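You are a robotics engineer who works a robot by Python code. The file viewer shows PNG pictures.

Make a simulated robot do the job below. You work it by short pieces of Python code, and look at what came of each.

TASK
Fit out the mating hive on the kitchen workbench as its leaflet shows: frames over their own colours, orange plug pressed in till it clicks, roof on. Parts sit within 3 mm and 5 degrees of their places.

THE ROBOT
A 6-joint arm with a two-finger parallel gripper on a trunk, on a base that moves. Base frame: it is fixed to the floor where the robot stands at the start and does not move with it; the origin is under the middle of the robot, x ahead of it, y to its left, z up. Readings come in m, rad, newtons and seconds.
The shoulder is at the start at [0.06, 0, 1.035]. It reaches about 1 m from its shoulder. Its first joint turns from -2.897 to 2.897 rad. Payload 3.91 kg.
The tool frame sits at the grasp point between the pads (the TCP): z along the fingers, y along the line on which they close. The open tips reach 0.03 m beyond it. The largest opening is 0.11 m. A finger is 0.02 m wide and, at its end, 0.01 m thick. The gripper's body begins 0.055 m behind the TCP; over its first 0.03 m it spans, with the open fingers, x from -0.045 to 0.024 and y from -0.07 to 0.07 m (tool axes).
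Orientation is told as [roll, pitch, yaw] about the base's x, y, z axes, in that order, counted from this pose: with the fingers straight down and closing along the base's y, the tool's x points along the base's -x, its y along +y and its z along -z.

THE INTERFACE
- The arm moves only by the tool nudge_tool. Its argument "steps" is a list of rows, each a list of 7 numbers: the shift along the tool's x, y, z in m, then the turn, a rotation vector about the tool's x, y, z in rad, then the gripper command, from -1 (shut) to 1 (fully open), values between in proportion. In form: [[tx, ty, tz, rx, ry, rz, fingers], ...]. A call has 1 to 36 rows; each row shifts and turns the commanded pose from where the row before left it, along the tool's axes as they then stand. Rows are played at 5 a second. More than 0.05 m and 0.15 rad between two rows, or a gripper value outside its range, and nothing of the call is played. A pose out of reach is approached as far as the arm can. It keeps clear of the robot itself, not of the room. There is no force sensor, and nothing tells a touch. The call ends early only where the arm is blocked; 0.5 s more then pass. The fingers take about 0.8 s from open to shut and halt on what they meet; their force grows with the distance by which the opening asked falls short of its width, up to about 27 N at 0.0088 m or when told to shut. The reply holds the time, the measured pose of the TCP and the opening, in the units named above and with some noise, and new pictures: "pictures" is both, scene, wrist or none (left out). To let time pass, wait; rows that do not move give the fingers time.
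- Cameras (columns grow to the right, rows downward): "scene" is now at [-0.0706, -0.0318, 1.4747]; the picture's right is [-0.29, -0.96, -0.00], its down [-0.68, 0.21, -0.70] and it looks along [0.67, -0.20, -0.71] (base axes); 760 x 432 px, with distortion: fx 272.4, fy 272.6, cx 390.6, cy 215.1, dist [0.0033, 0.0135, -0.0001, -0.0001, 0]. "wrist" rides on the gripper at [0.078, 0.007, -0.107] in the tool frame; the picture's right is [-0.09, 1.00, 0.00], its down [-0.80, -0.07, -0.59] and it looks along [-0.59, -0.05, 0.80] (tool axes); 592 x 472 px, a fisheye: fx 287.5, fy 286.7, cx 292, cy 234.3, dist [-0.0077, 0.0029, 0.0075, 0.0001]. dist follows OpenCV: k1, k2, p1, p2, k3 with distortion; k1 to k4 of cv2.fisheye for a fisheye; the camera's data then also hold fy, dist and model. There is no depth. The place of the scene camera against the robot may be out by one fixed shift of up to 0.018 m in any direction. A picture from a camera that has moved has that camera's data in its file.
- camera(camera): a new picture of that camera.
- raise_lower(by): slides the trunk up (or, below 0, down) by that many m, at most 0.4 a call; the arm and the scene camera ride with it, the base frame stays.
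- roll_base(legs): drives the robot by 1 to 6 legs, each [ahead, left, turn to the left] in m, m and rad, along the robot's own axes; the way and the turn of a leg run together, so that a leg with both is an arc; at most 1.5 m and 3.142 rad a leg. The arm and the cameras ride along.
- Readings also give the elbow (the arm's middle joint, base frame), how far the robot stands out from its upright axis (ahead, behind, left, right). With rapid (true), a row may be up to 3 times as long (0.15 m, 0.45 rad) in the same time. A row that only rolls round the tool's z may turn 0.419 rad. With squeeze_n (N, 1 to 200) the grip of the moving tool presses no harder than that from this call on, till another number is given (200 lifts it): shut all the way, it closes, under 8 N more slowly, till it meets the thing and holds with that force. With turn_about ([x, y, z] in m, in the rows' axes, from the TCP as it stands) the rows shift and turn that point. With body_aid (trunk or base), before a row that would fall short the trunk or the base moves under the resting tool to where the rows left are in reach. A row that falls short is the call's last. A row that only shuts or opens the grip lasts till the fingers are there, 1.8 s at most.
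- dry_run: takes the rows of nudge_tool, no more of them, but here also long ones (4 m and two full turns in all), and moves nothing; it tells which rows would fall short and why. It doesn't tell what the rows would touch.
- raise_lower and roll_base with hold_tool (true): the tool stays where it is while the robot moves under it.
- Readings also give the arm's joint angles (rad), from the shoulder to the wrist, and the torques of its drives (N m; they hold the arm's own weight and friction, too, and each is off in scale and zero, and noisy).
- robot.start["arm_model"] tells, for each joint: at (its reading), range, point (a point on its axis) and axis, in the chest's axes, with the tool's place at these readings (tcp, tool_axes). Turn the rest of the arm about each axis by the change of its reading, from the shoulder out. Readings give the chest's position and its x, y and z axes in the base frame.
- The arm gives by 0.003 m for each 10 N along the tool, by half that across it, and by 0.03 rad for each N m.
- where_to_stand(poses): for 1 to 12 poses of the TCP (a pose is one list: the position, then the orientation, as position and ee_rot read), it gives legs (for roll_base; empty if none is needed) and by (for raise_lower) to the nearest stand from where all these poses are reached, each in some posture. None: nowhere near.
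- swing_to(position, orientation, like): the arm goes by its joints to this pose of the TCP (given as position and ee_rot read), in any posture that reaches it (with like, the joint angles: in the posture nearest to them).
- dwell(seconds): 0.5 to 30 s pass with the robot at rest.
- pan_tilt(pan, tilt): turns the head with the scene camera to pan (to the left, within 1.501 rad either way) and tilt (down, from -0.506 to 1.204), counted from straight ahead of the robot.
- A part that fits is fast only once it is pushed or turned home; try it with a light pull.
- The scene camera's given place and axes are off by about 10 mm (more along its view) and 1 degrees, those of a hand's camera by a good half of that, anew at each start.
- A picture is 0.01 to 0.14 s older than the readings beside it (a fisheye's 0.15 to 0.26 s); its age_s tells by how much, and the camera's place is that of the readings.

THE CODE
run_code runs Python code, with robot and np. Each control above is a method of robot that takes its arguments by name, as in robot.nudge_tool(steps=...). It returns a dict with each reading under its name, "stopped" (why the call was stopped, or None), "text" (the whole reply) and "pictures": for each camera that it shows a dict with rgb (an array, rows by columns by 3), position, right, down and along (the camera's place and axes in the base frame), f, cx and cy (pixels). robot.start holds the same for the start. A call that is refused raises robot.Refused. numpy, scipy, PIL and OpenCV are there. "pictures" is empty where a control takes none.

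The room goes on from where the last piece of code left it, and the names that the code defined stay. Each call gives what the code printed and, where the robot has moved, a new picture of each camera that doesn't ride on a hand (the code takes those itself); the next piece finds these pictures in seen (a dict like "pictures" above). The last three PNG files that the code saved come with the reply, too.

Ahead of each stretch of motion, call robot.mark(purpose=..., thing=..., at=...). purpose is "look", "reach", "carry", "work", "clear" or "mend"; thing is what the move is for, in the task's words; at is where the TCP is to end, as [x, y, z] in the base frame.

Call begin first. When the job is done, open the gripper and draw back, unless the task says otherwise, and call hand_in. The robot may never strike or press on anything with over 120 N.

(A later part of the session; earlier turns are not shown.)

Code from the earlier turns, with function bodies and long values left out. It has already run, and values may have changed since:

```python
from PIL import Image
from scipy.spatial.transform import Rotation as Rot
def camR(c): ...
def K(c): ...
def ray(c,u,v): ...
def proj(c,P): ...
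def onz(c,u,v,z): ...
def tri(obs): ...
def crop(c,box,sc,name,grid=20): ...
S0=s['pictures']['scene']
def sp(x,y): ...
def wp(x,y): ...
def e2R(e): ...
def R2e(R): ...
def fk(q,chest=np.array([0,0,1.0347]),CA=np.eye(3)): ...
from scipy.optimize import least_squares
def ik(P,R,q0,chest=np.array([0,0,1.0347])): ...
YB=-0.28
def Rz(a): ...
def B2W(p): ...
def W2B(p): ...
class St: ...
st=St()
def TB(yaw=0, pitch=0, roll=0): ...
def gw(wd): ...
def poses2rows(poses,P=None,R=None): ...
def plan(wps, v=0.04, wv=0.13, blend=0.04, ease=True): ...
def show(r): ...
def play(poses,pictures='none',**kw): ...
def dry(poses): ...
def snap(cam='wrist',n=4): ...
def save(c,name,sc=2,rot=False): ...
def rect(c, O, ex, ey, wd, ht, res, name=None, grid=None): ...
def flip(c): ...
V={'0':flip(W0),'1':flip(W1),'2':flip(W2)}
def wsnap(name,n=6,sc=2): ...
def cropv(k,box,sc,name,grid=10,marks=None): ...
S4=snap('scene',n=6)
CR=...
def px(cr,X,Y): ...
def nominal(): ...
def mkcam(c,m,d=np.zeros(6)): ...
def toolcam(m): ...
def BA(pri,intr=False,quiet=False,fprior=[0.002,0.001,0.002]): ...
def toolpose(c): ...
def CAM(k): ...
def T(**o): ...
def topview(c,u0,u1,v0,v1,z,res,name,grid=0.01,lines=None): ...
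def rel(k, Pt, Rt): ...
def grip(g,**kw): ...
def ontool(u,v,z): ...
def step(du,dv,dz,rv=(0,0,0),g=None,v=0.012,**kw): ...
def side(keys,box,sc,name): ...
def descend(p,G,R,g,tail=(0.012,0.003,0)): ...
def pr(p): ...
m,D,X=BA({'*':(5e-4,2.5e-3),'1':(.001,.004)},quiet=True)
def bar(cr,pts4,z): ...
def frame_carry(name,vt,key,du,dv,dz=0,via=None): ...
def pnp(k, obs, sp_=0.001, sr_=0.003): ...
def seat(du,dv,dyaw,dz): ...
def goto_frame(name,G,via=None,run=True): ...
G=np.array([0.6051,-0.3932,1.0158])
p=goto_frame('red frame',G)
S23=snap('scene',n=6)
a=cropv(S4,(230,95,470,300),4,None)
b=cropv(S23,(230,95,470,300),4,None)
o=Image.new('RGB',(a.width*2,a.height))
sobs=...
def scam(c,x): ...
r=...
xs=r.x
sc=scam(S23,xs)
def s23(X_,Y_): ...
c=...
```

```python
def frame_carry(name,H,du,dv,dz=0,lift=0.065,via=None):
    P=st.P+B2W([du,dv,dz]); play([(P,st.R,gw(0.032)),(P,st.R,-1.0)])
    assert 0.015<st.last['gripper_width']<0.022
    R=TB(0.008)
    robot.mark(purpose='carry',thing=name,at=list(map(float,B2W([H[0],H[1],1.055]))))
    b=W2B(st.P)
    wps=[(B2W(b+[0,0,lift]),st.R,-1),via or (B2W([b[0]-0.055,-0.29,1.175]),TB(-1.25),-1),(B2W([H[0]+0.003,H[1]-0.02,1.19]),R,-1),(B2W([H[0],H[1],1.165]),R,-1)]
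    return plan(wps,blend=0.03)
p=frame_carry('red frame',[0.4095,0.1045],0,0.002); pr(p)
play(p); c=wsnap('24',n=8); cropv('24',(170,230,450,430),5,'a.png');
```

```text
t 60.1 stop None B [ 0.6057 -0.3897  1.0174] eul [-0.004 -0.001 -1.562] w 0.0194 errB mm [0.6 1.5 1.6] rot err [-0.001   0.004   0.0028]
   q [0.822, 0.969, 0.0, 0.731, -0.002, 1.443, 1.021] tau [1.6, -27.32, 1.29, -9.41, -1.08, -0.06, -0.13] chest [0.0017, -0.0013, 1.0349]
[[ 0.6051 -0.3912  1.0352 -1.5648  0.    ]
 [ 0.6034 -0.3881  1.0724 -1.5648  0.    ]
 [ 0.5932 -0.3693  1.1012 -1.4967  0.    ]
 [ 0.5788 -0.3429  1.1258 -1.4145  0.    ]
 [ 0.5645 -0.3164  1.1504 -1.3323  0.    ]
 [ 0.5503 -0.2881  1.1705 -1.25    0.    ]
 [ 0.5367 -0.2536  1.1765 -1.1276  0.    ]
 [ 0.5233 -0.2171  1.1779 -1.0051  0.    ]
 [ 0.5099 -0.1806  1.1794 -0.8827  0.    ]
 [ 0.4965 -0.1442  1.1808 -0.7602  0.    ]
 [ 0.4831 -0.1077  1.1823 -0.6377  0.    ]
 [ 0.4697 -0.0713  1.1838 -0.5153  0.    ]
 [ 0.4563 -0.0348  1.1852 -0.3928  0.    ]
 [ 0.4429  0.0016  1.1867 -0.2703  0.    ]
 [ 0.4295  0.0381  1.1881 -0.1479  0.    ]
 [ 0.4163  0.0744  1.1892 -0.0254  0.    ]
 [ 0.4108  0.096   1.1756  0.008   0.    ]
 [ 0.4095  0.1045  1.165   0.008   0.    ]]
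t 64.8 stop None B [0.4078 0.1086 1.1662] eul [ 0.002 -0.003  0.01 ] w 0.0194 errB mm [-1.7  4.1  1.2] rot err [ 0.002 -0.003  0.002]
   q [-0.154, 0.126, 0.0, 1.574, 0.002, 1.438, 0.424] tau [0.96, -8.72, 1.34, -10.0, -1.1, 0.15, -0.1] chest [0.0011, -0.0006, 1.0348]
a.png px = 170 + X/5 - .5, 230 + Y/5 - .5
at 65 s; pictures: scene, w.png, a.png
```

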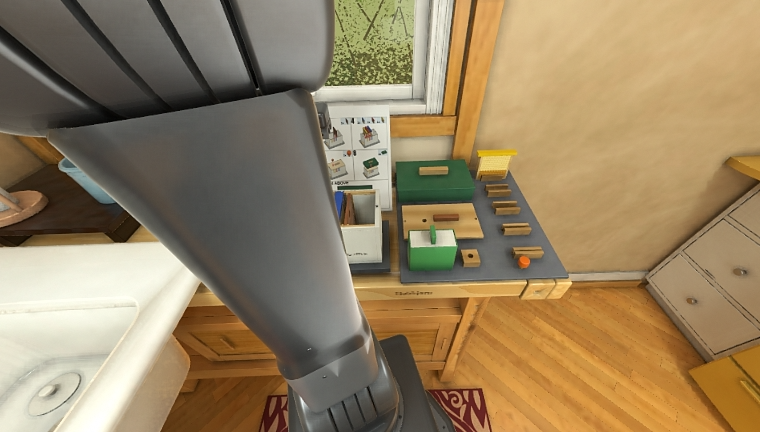

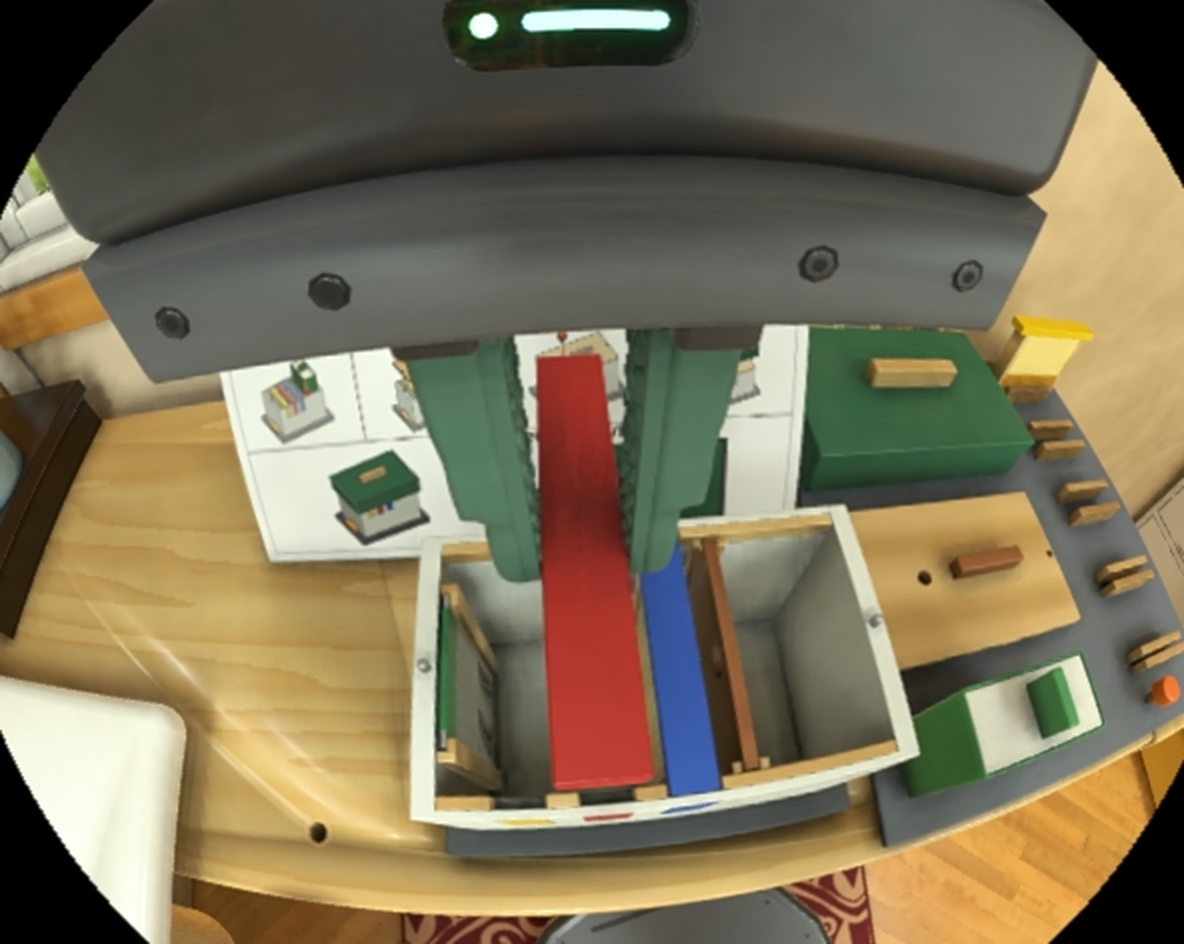

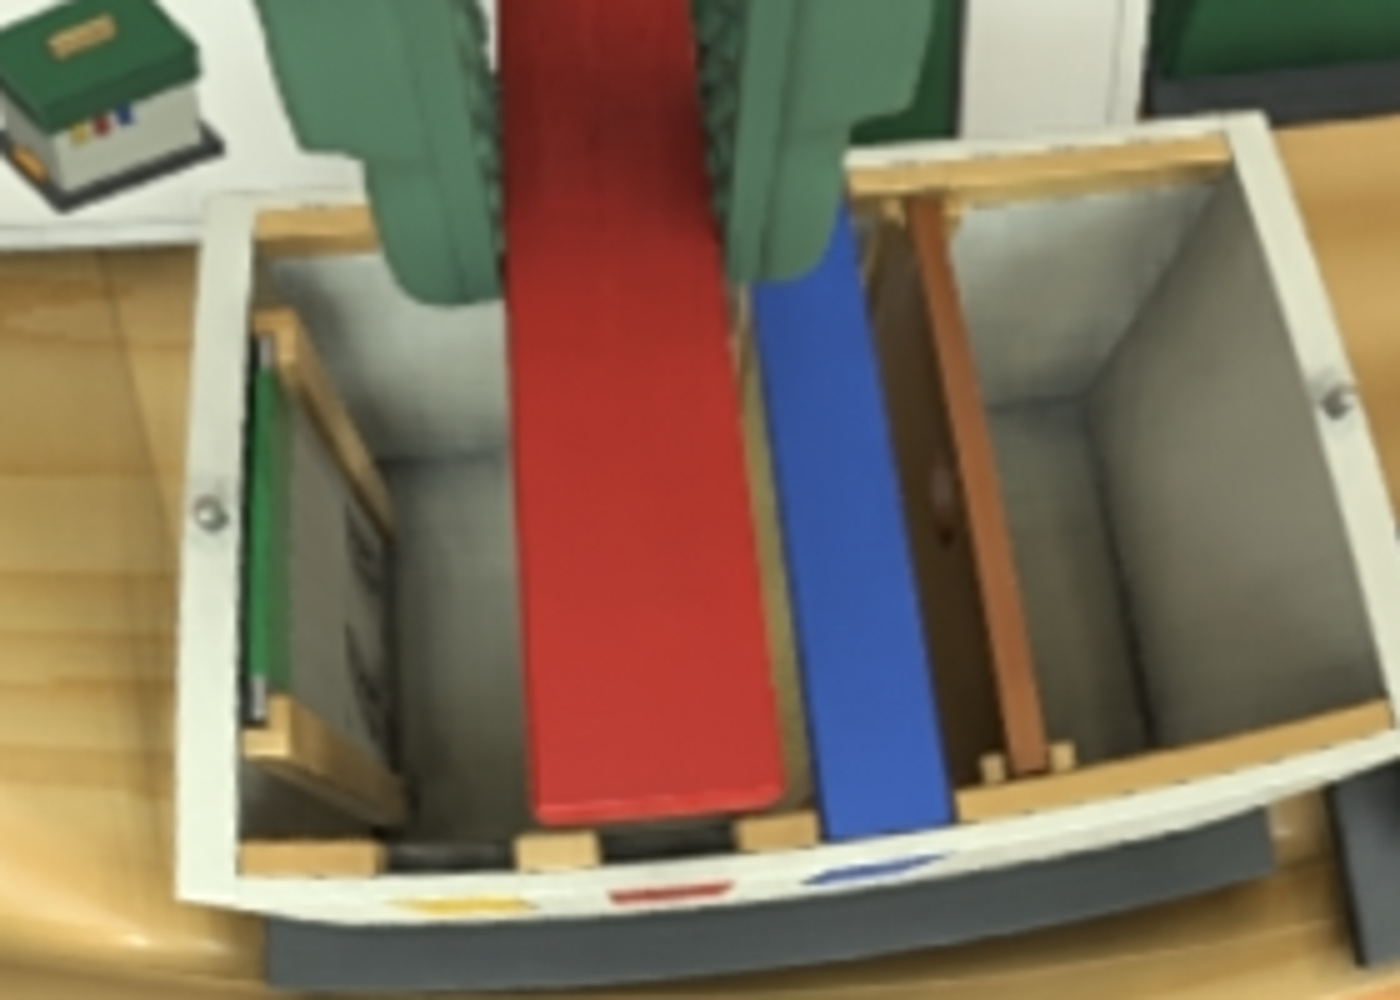

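```python
CR['A24']=('24',170,230,5); CR['F24']=('24',0,0,2)
X['hBL']=B2W([0.4660,0.2108,1.034]); X['hiBR']=B2W([0.4624,0.0114,1.034]); X['hBR']=B2W([0.4665,0.0014,1.034])
HC=B2W([0.4019,0.1060,1.034])
def hv(P,h): return HC+Rz(h[2])@(P-HC)+B2W([h[0],h[1],0])
def pnp2(k,stat,hive,h0,hs=(0.01,0.01,0.05)):
    Ps=np.array([o[0] for o in stat]); us=np.array([o[1:] for o in stat],float); Ph=np.array([o[0] for o in hive]); uh=np.array([o[1:] for o in hive],float)
    def f(x):
        c=mkcam(V[k],m,x[:6]); r=[x[:3]/0.001,x[3:6]/0.003,(x[6:]-h0)/hs]
        if len(Ps): r.append(((proj(c,Ps)-us)/0.35).ravel())
        r.append(((proj(c,np.array([hv(P,x[6:]) for P in Ph]))-uh)/0.35).ravel()); return np.concatenate(r)
    r=least_squares(f,np.r_[np.zeros(6),h0],x_scale=1e-3,loss='soft_l1',f_scale=2); D[k]=r.x[:6]
    print('pnp',k,'tool',W2B(CAM(k)['tool'][0]),R2e(Rz(-YB)@CAM(k)['tool'][1]),'hive',r.x[6:],'res',np.round(r.fun[9:]*.35,1))
    return CAM(k),r.x[6:]
def ob(cr,**d): return [(X[n],*px(cr,*xy)[1:]) for n,xy in d.items()]
c,h=pnp2('24',ob('F24',bMh=(924.5,577.5),bRh=(1049.5,553),bBR=(1023,491.5),bFR=(1080,618),rFR=(1034,439),fBR=(1080,656),fFR=(1100,725),fBL=(966,693),fFL=(986,774),plug=(1171,688)),
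  ob('A24',hFL=(175,897),hBR=(1263,111),hBL=(207,196),hiFL=(237,876),hiFR=(1394,727),hiBR=(1223,130),pinL=(210,515),pinR=(1337,401),ribL=(993,767),ribR=(1063,754))+ob('F24',hFR=(919,753)),np.array([0.0075,-0.0284,0]))
Pt,Rt=c['tool']
Q=bar('F24',[(553,782),(653,774),(536,358),(602,353.5)],0.021)
print(np.array([W2B(Pt+Rt@q) for q in Q]))
for n,xy in dict(a=(598,863),b=(739,851),c=(378,872),d=(517,868)).items(): print(n,W2B(onz(c,*px('A24',*xy)[1:],1.0338)))
print(W2B(st.P))
```

```text
pnp 24 tool [0.4078 0.1076 1.1673] [0.0032 0.0006 0.0089] hive [ 0.0089 -0.0288  0.0044] res [-0.1  0.1  0.  -0.2  0.8 -0.2  0.3  0.6 -0.5  1.  -0.6 -0.5  0.7 -0.3 -0.3  0.2  0.4  0.  -0.2  0.1  0.4  0.2  0.  -0.1 -0.4 -0.4  0.5  0.   0.1 -0.2  0.6
  0.4 -0.4 -0.  -0.2 -0.2 -0.5 -0.3 -0.3  0.   0.2  0.5]
[[ 0.059   0.0101  0.021 ]
 [ 0.0592 -0.0094  0.021 ]
 [-0.0599  0.0096  0.021 ]
 [-0.06   -0.0105  0.021 ]]
centre [-0.0004 -0.0001  0.021 ] len [0.119  0.0008 0.    ] wid [-0.      0.0198  0.    ]
[[0.3486 0.1172 1.1463]
 [0.3487 0.0977 1.1463]
 [0.4675 0.1178 1.1462]
 [0.4678 0.0977 1.1462]]
a [0.3504 0.1158 1.0338]
b [0.3505 0.0944 1.0338]
c [0.3502 0.1494 1.0338]
d [0.3503 0.1281 1.0338]
[0.4095 0.1045 1.165 ]
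at 65 s; pictures: none, as the robot has not moved
```

```python
def lower(du,dv,dyaw,z):
    P=st.P+B2W([du,dv,0]); R=Rz(dyaw)@st.R; z0=P[2]
    play([(np.r_[P[:2],z0+f*(z-z0)],R,-1) for f in (0.08,0.28,0.52,0.76,0.93,1.0)])
lower(0.0014,-0.0007,0.004,1.0685)
c=wsnap('25',n=8); cropv('25',(200,160,400,420),5,'a.png'); cropv('25',(255,360,345,420),14,'c.png');
```

```text
t 66.4 stop None B [0.4098 0.1054 1.068 ] eul [ 0.    -0.003  0.01 ] w 0.0194 errB mm [-1.1  1.6 -0.5] rot err [ 0.    -0.003 -0.002]
   q [-0.147, 0.225, 0.0, 1.763, 0.002, 1.15, 0.417] tau [1.32, -10.78, 1.18, -8.73, -0.93, 0.13, -0.13] chest [0.0013, -0.0005, 1.0348]
a.png px = 200 + X/5 - .5, 160 + Y/5 - .5
c.png px = 255 + X/14 - .5, 360 + Y/14 - .5
at 66 s; pictures: scene, w.png, a.png, c.png
```

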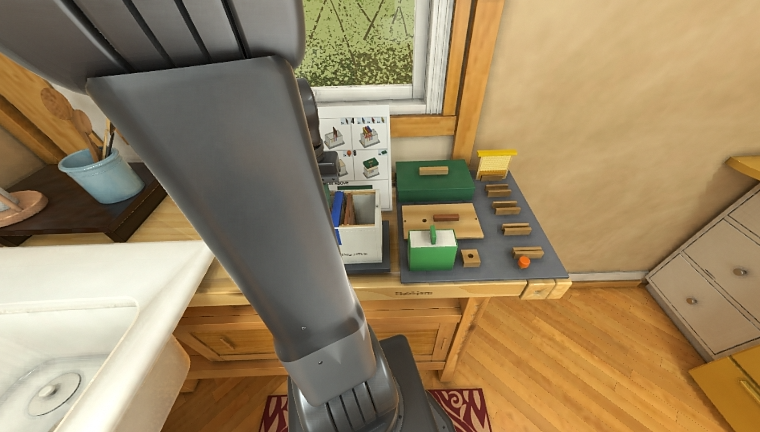

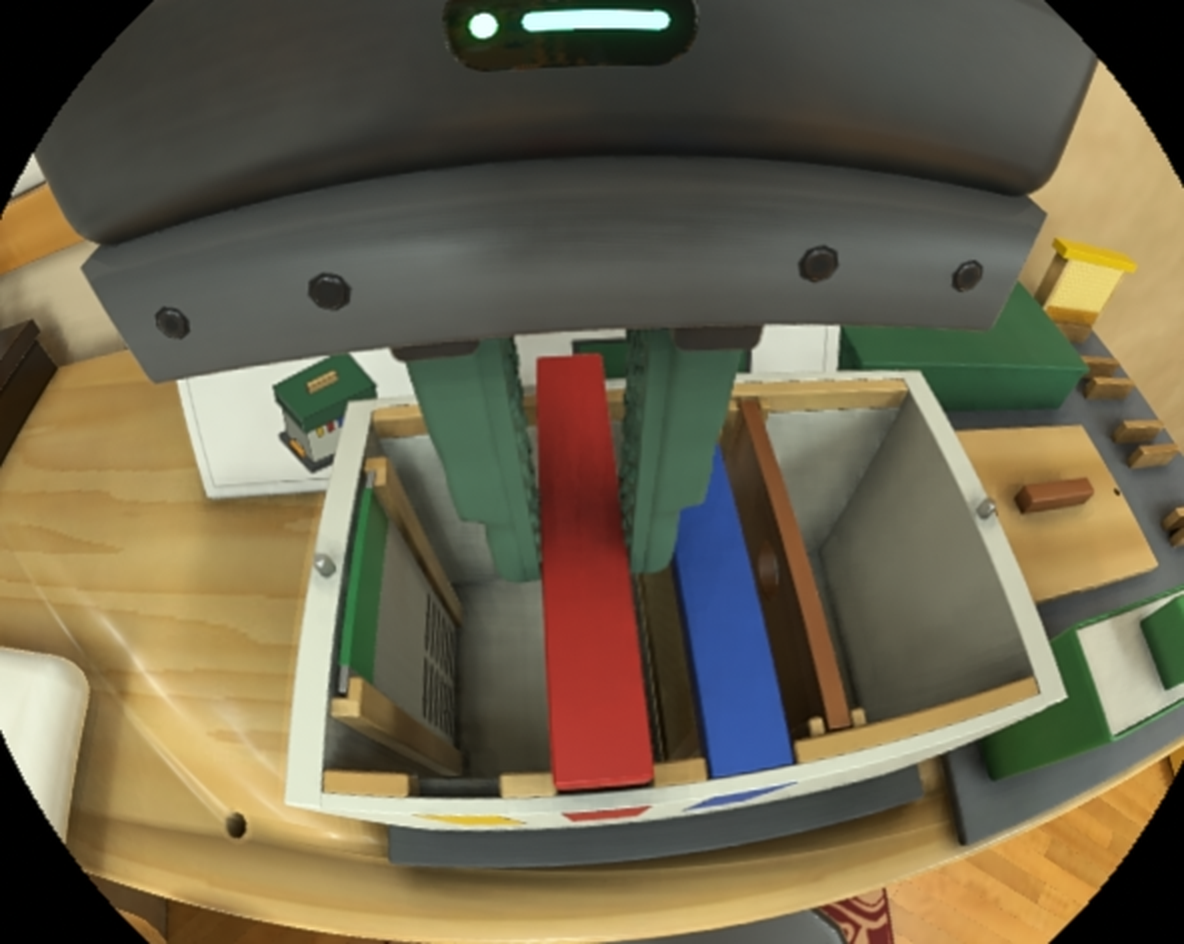

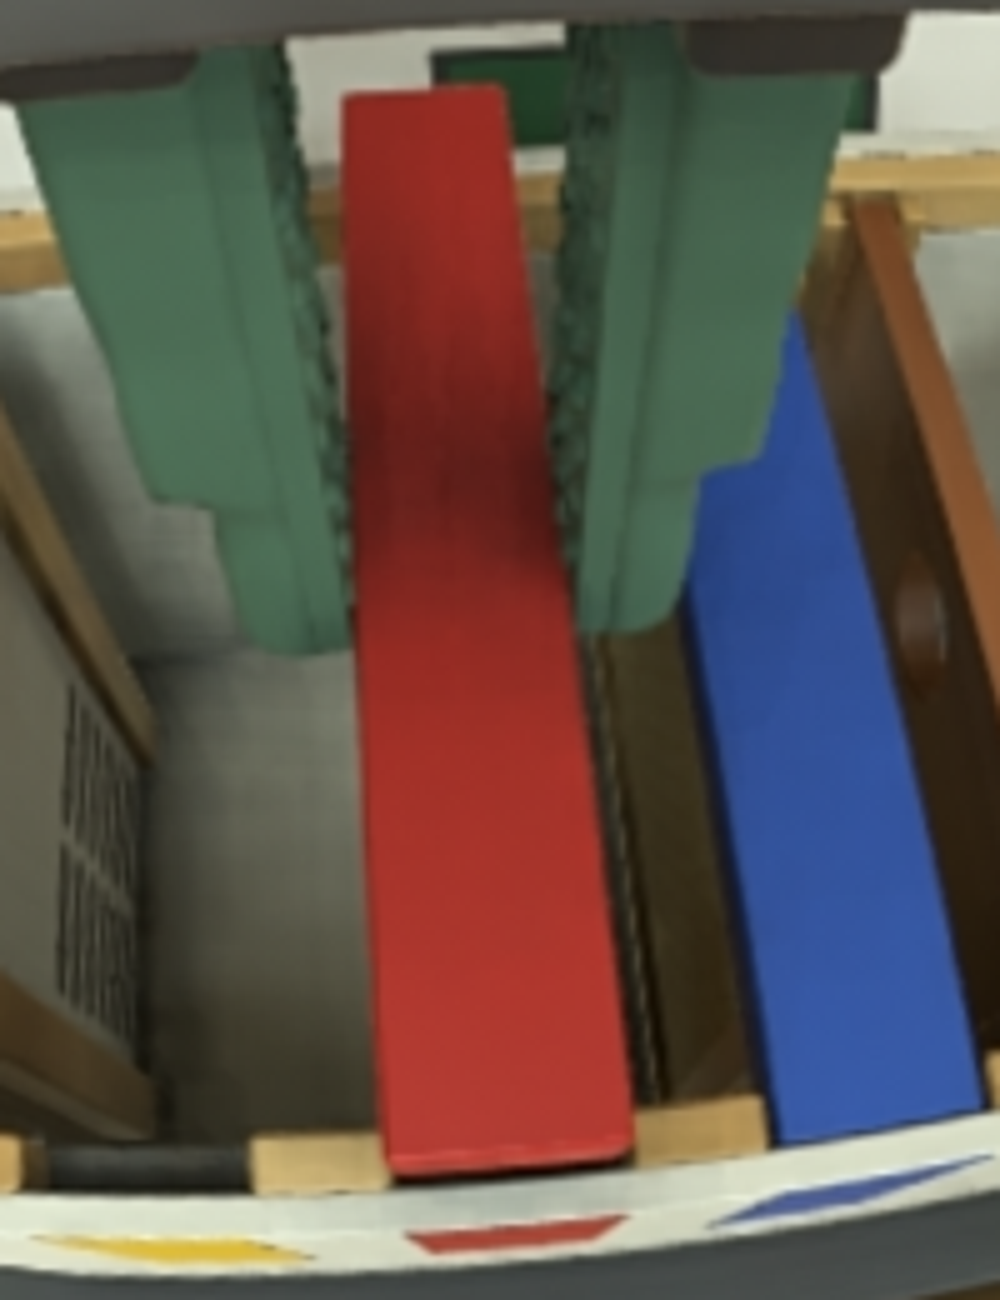

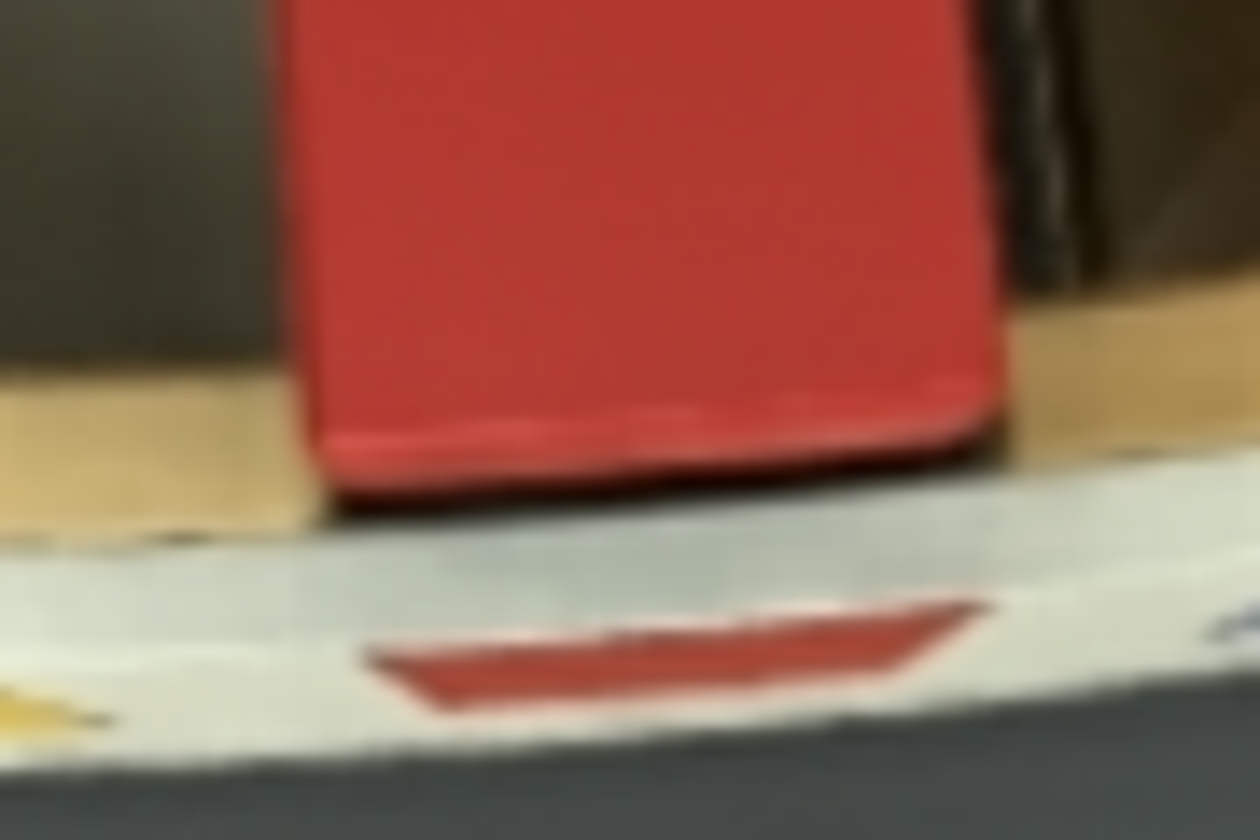

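```python
CR['A25']=('25',200,160,5); CR['F25']=('25',0,0,2); CR['C25']=('25',255,360,14)
c,h=pnp2('25',ob('F25',bRh=(1117,492),bBR=(1083,425.5),bFR=(1157,567),rFR=(1088,369),fBL=(1076,632),fFL=(1114,739)),
  ob('F25',hFL=(285,803),hFR=(1067,697),hBR=(920,371.5),hBL=(348,402),hiFL=(322,793),hiFR=(1040,694),hiBR=(904,380),ribL=(816,724),ribR=(859,716)),h,hs=(0.0007,0.0007,0.003))
Pt,Rt=c['tool']
Q=bar('A25',[(385,1160),(636,1141),(341,96),(505,85)],0.0215)
Qw=np.array([W2B(Pt+Rt@q) for q in Q]); print(Qw)
for n,cr,xy in [('nL','C25',(322,532)),('nR','C25',(1015,475)),('mL','C25',(358,655)),('mR','C25',(997,598)),('farwall','A25',(535,172))]: print(n,W2B(onz(c,*px(cr,*xy)[1:],1.0338)))
topview(c,0.335,0.485,0.02,0.19,1.0338,0.00015,'a.png',lines=[[Qw[i] for i in (0,1,3,2,0)]]);
```

```text
pnp 25 tool [0.4109 0.1055 1.0708] [ 0.0027 -0.0017  0.0089] hive [ 0.0093 -0.0288  0.0034] res [-0.   0.1 -0.5  0.2  0.5  0.  -0.   0.3  0.5  0.1 -0.8 -0.7 -0.3  0.6  0.1  0.   0.3 -0.1  0.4 -0.   0.1 -0.3 -0.  -0.7  0.1 -0.5 -0.2  0.5 -0.2  0.1]
[[ 0.0594  0.01    0.0215]
 [ 0.0596 -0.0097  0.0215]
 [-0.0602  0.0095  0.0215]
 [-0.0603 -0.0105  0.0215]]
centre [-0.0004 -0.0002  0.0215] len [0.1198 0.0006 0.    ] wid [-0.0001  0.0198 -0.    ]
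[[0.3515 0.115  1.0492]
 [0.3514 0.0954 1.0492]
 [0.4711 0.1156 1.0494]
 [0.4713 0.0956 1.0494]]
nL [0.3502 0.1158 1.0338]
nR [0.3503 0.094  1.0338]
mL [0.3461 0.115  1.0338]
mR [0.3463 0.095  1.0338]
farwall [0.4715 0.0917 1.0338]
a.png v = 0.1900 - X*0.00015 ; u = 0.4850 - Y*0.00015
at 66 s; pictures: a.png
```

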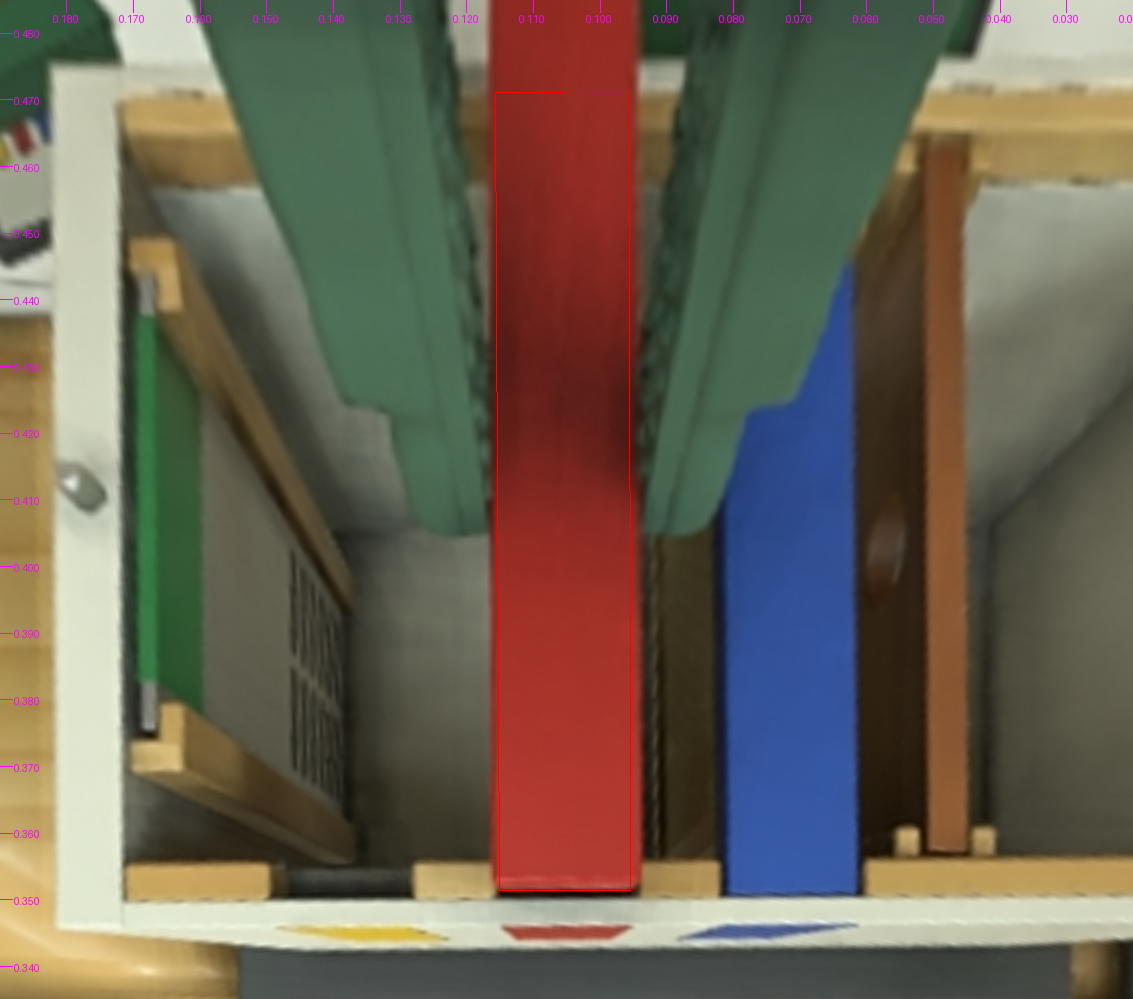

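```python
seat(-0.0003,-0.0001,0.002,0.0152)
c=wsnap('26',n=6); side(['25','26'],(255,160,345,420),6,'c.png');
```

```text
t 67.9 stop None B [0.4103 0.1067 1.0529] eul [0.002 0.    0.018] w 0.0194 errB mm [-0.3  3.  -0.4] rot err [0.002 0.    0.004]
   q [-0.147, 0.246, 0.0, 1.784, 0.002, 1.11, 0.407] tau [1.42, -10.51, 1.24, -8.62, -0.9, 0.05, -0.15] chest [0.0011, -0.0005, 1.0348]
None px = 255 + X/6 - .5, 160 + Y/6 - .5
None px = 255 + X/6 - .5, 160 + Y/6 - .5
at 68 s; pictures: scene, w.png, c.png
```

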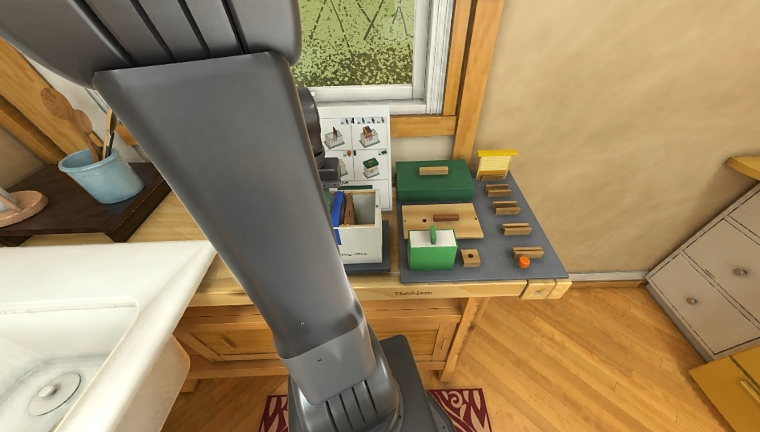

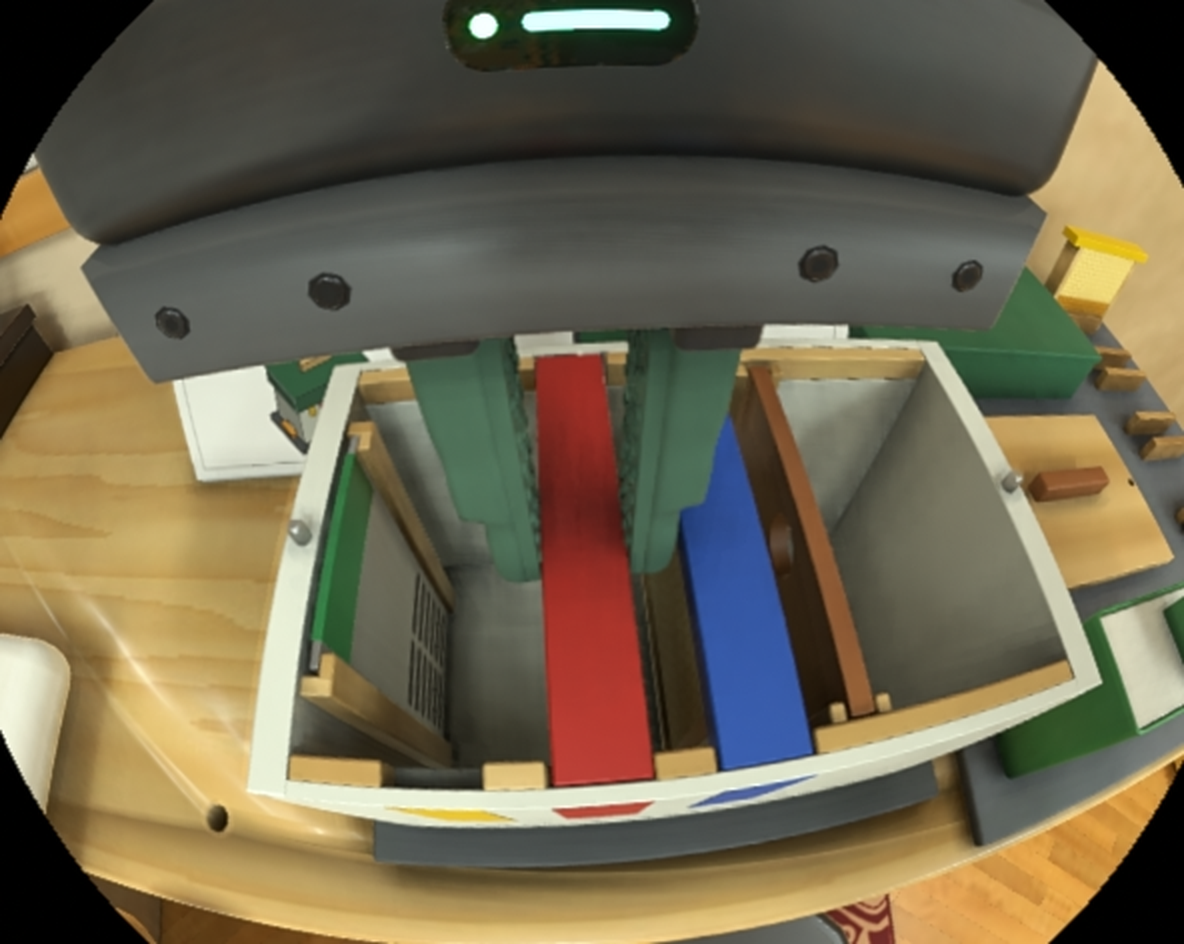

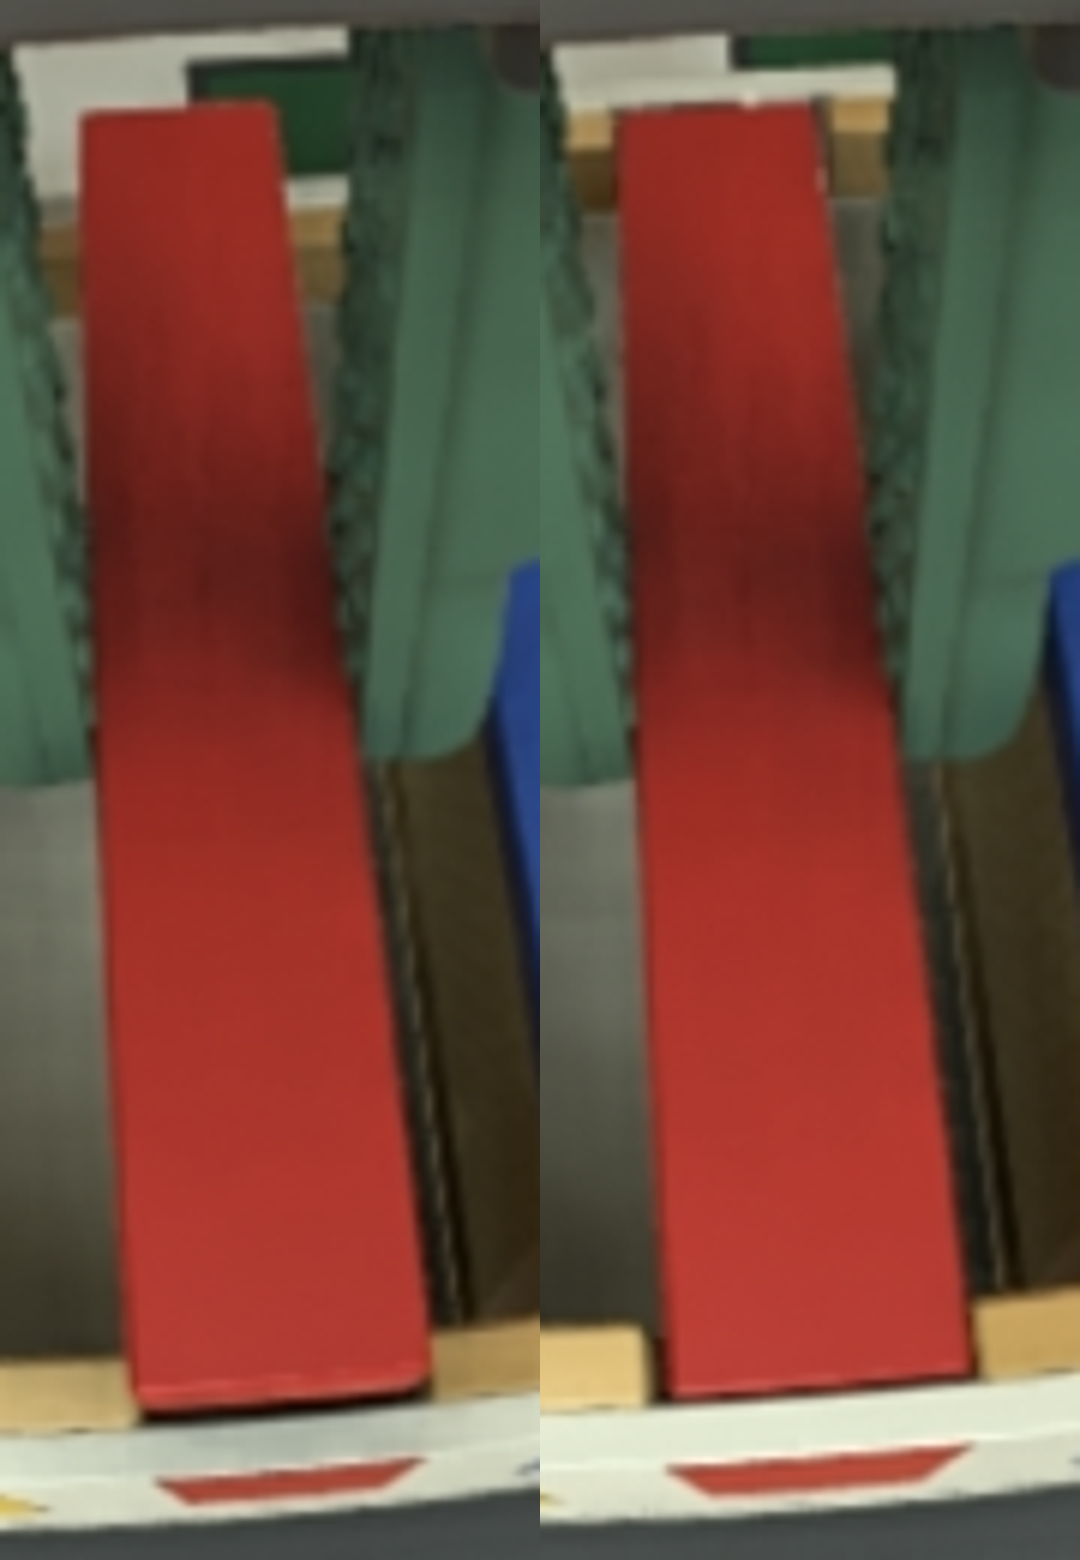

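```python
robot.mark(purpose='clear',thing='red frame',at=list(map(float,st.P+[0,0,0.045])))
grip(gw(0.0245))
P=st.P.copy(); play([(P+[0,0,dz],st.R,st.g) for dz in (0.006,0.02,0.036,0.045)])
c=wsnap('27',n=6)
print('wall foot',W2B(onz(CAM('23'),*px('F23',500,495)[1:],0.0)),W2B(onz(CAM('23'),*px('F23',488,495)[1:],0.07)),W2B(onz(CAM('19'),*px('F19',474,410)[1:],0.0)))
print('wall/post line', W2B(onz(CAM('23'),*px('F23',205,772)[1:],0.95)))
R=TB(-np.pi/2+0.006); G=np.array([0.6848,-0.3918,1.0158]); b=W2B(st.P)
p=plan([(B2W(b+[0.02,-0.045,0.008]),TB(-0.1),st.g),(B2W([0.63,-0.372,1.075]),R,gw(0.045)),(B2W([G[0],G[1],1.052]),R,gw(0.045)),(B2W(G),R,gw(0.045))],blend=0.02)
p=[(a,b_,(st.g if i<2 else gw(0.042))) for i,(a,b_,g_) in enumerate(descend(p,G,R,gw(0.042)))]
pr(p); dry(p)
```

```text
t 68.7 stop None B [0.4102 0.1063 1.0532] eul [0.002 0.    0.018] w 0.0244 errB mm [-0.4  2.6 -0.1] rot err [0.002 0.    0.004]
   q [-0.145, 0.246, 0.0, 1.784, 0.002, 1.112, 0.407] tau [0.45, -9.9, 1.33, -8.2, -1.0, 0.12, -0.06] chest [0.0012, -0.0005, 1.0348]
t 69.8 stop None B [0.4111 0.104  1.0993] eul [ 0.002 -0.002  0.018] w 0.0244 errB mm [0.5 0.3 1. ] rot err [ 0.002 -0.002  0.004]
   q [-0.141, 0.188, 0.0, 1.709, 0.002, 1.243, 0.403] tau [0.87, -8.73, 1.24, -8.61, -0.98, 0.1, -0.09] chest [0.001, -0.0006, 1.0348]
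wall foot [ 0.7783 -1.1029  0.    ] [ 0.7947 -1.0558  0.07  ] [ 0.7716 -1.3851  0.    ]
wall/post line [ 0.729  -0.3361  0.95  ]
[[ 0.4181  0.0867  1.1013 -0.029   0.0245]
 [ 0.4334  0.0528  1.1054 -0.1201  0.0245]
 [ 0.4491  0.0187  1.1034 -0.2359  0.042 ]
 [ 0.4649 -0.0153  1.1009 -0.3518  0.042 ]
 [ 0.4806 -0.0494  1.0984 -0.4676  0.042 ]
 [ 0.4964 -0.0834  1.096  -0.5834  0.042 ]
 [ 0.5122 -0.1175  1.0935 -0.6993  0.042 ]
 [ 0.5279 -0.1516  1.091  -0.8151  0.042 ]
 [ 0.5437 -0.1856  1.0885 -0.9309  0.042 ]
 [ 0.5595 -0.2197  1.0861 -1.0468  0.042 ]
 [ 0.5753 -0.2537  1.0836 -1.1626  0.042 ]
 [ 0.591  -0.2878  1.0811 -1.2784  0.042 ]
 [ 0.6068 -0.3219  1.0786 -1.3943  0.042 ]
 [ 0.6226 -0.3559  1.0761 -1.5101  0.042 ]
 [ 0.6474 -0.3783  1.0677 -1.5648  0.042 ]
 [ 0.6783 -0.3894  1.0524 -1.5648  0.042 ]
 [ 0.6848 -0.3918  1.0278 -1.5648  0.042 ]
 [ 0.6848 -0.3918  1.0188 -1.5648  0.042 ]
 [ 0.6848 -0.3918  1.0158 -1.5648  0.042 ]]
19 rows; max 0.03761337073810848 0.11583301559943716
every row is in reach
0 [0.4181 0.0867 1.1013] [-0.09  0.19  0.    1.69  0.    1.25  0.4 ] 0.0
4 [ 0.4806 -0.0494  1.0984] [0.28 0.33 0.   1.54 0.   1.27 0.46] 0.0
8 [ 0.5437 -0.1856  1.0885] [0.55 0.55 0.   1.25 0.   1.33 0.66] 0.0
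12 [ 0.6068 -0.3219  1.0786] [0.73 0.84 0.   0.81 0.   1.5  0.94] 0.0
16 [ 0.6848 -0.3918  1.0278] [0.77 1.2  0.   0.25 0.   1.69 1.07] 0.0
18 [ 0.6848 -0.3918  1.0158] [0.77 1.2  0.   0.28 0.   1.66 1.07] 0.0
at 70 s; pictures: scene, w.png
```

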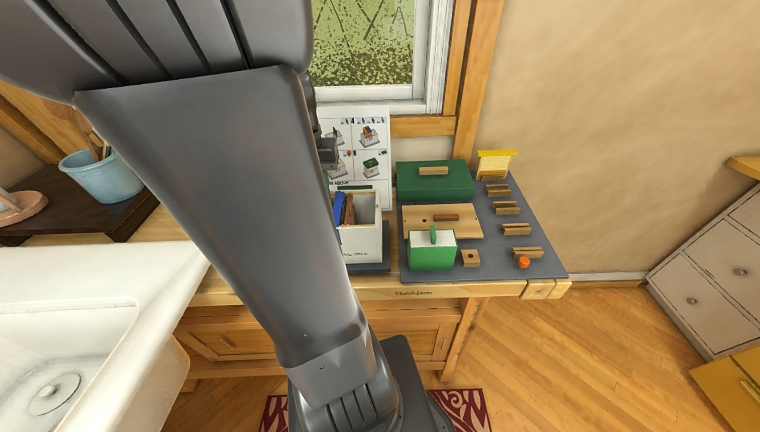

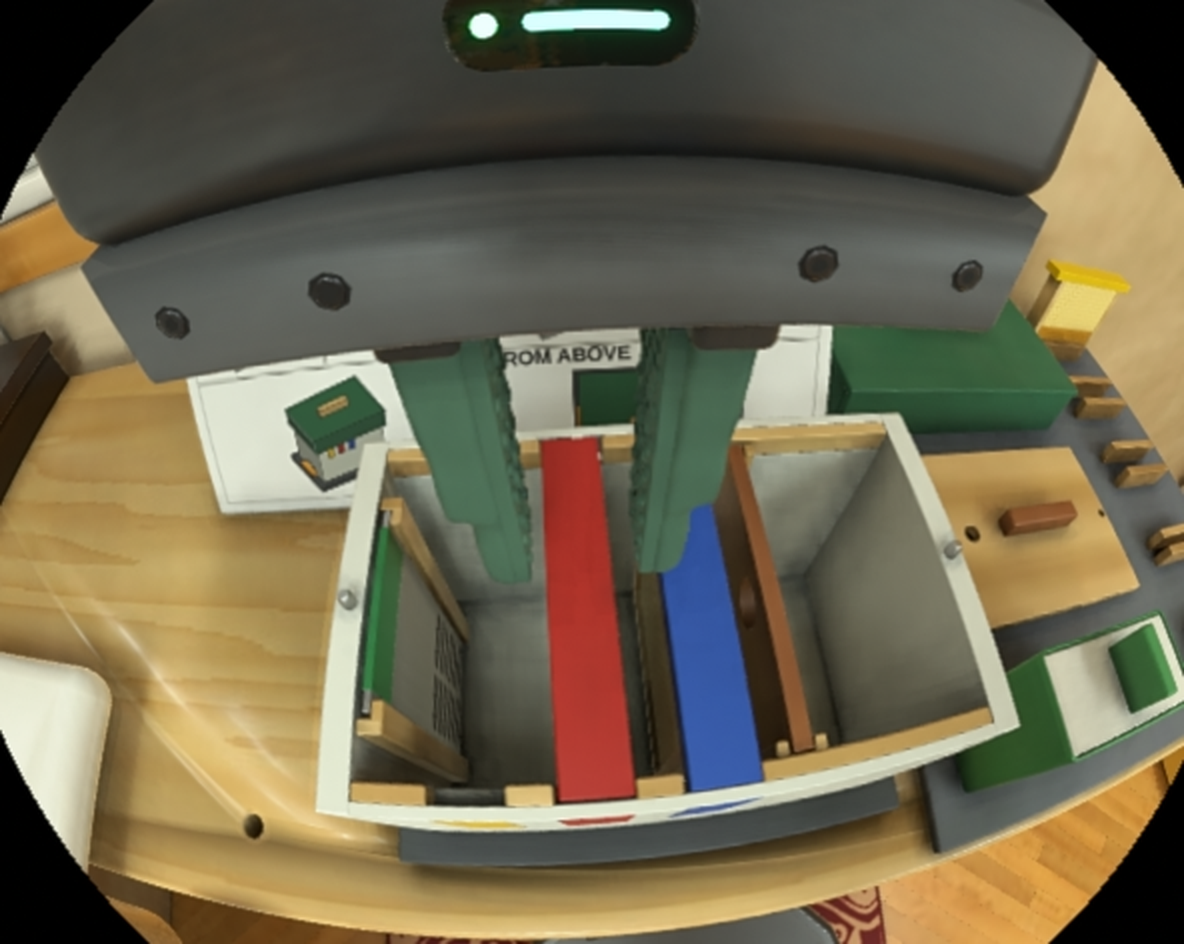

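```python
p=p[:14]+[(B2W(x),R,gw(0.042)) for x in ([0.645,-0.381,1.066],[0.667,-0.390,1.057],[0.681,-0.3918,1.047],[0.6848,-0.3918,1.034],[0.6848,-0.3918,1.021],[0.6848,-0.3918,1.0158])]
robot.mark(purpose='reach',thing='yellow frame',at=list(map(float,B2W(G))))
play(p); c=wsnap('28'); cropv('28',(200,160,390,440),5,'a.png');
```

```text
t 74.8 stop None B [ 0.6851 -0.3912  1.0184] eul [-0.001 -0.001 -1.561] w 0.0425 errB mm [0.3 0.6 2.6] rot err [-0.001   0.001   0.0038]
   q [0.768, 1.18, 0.0, 0.311, -0.003, 1.649, 1.075] tau [1.32, -30.64, 1.41, -9.94, -0.99, 0.0, -0.15] chest [0.0019, -0.0022, 1.0341]
a.png px = 200 + X/5 - .5, 160 + Y/5 - .5
at 75 s; pictures: scene, w.png, a.png
```

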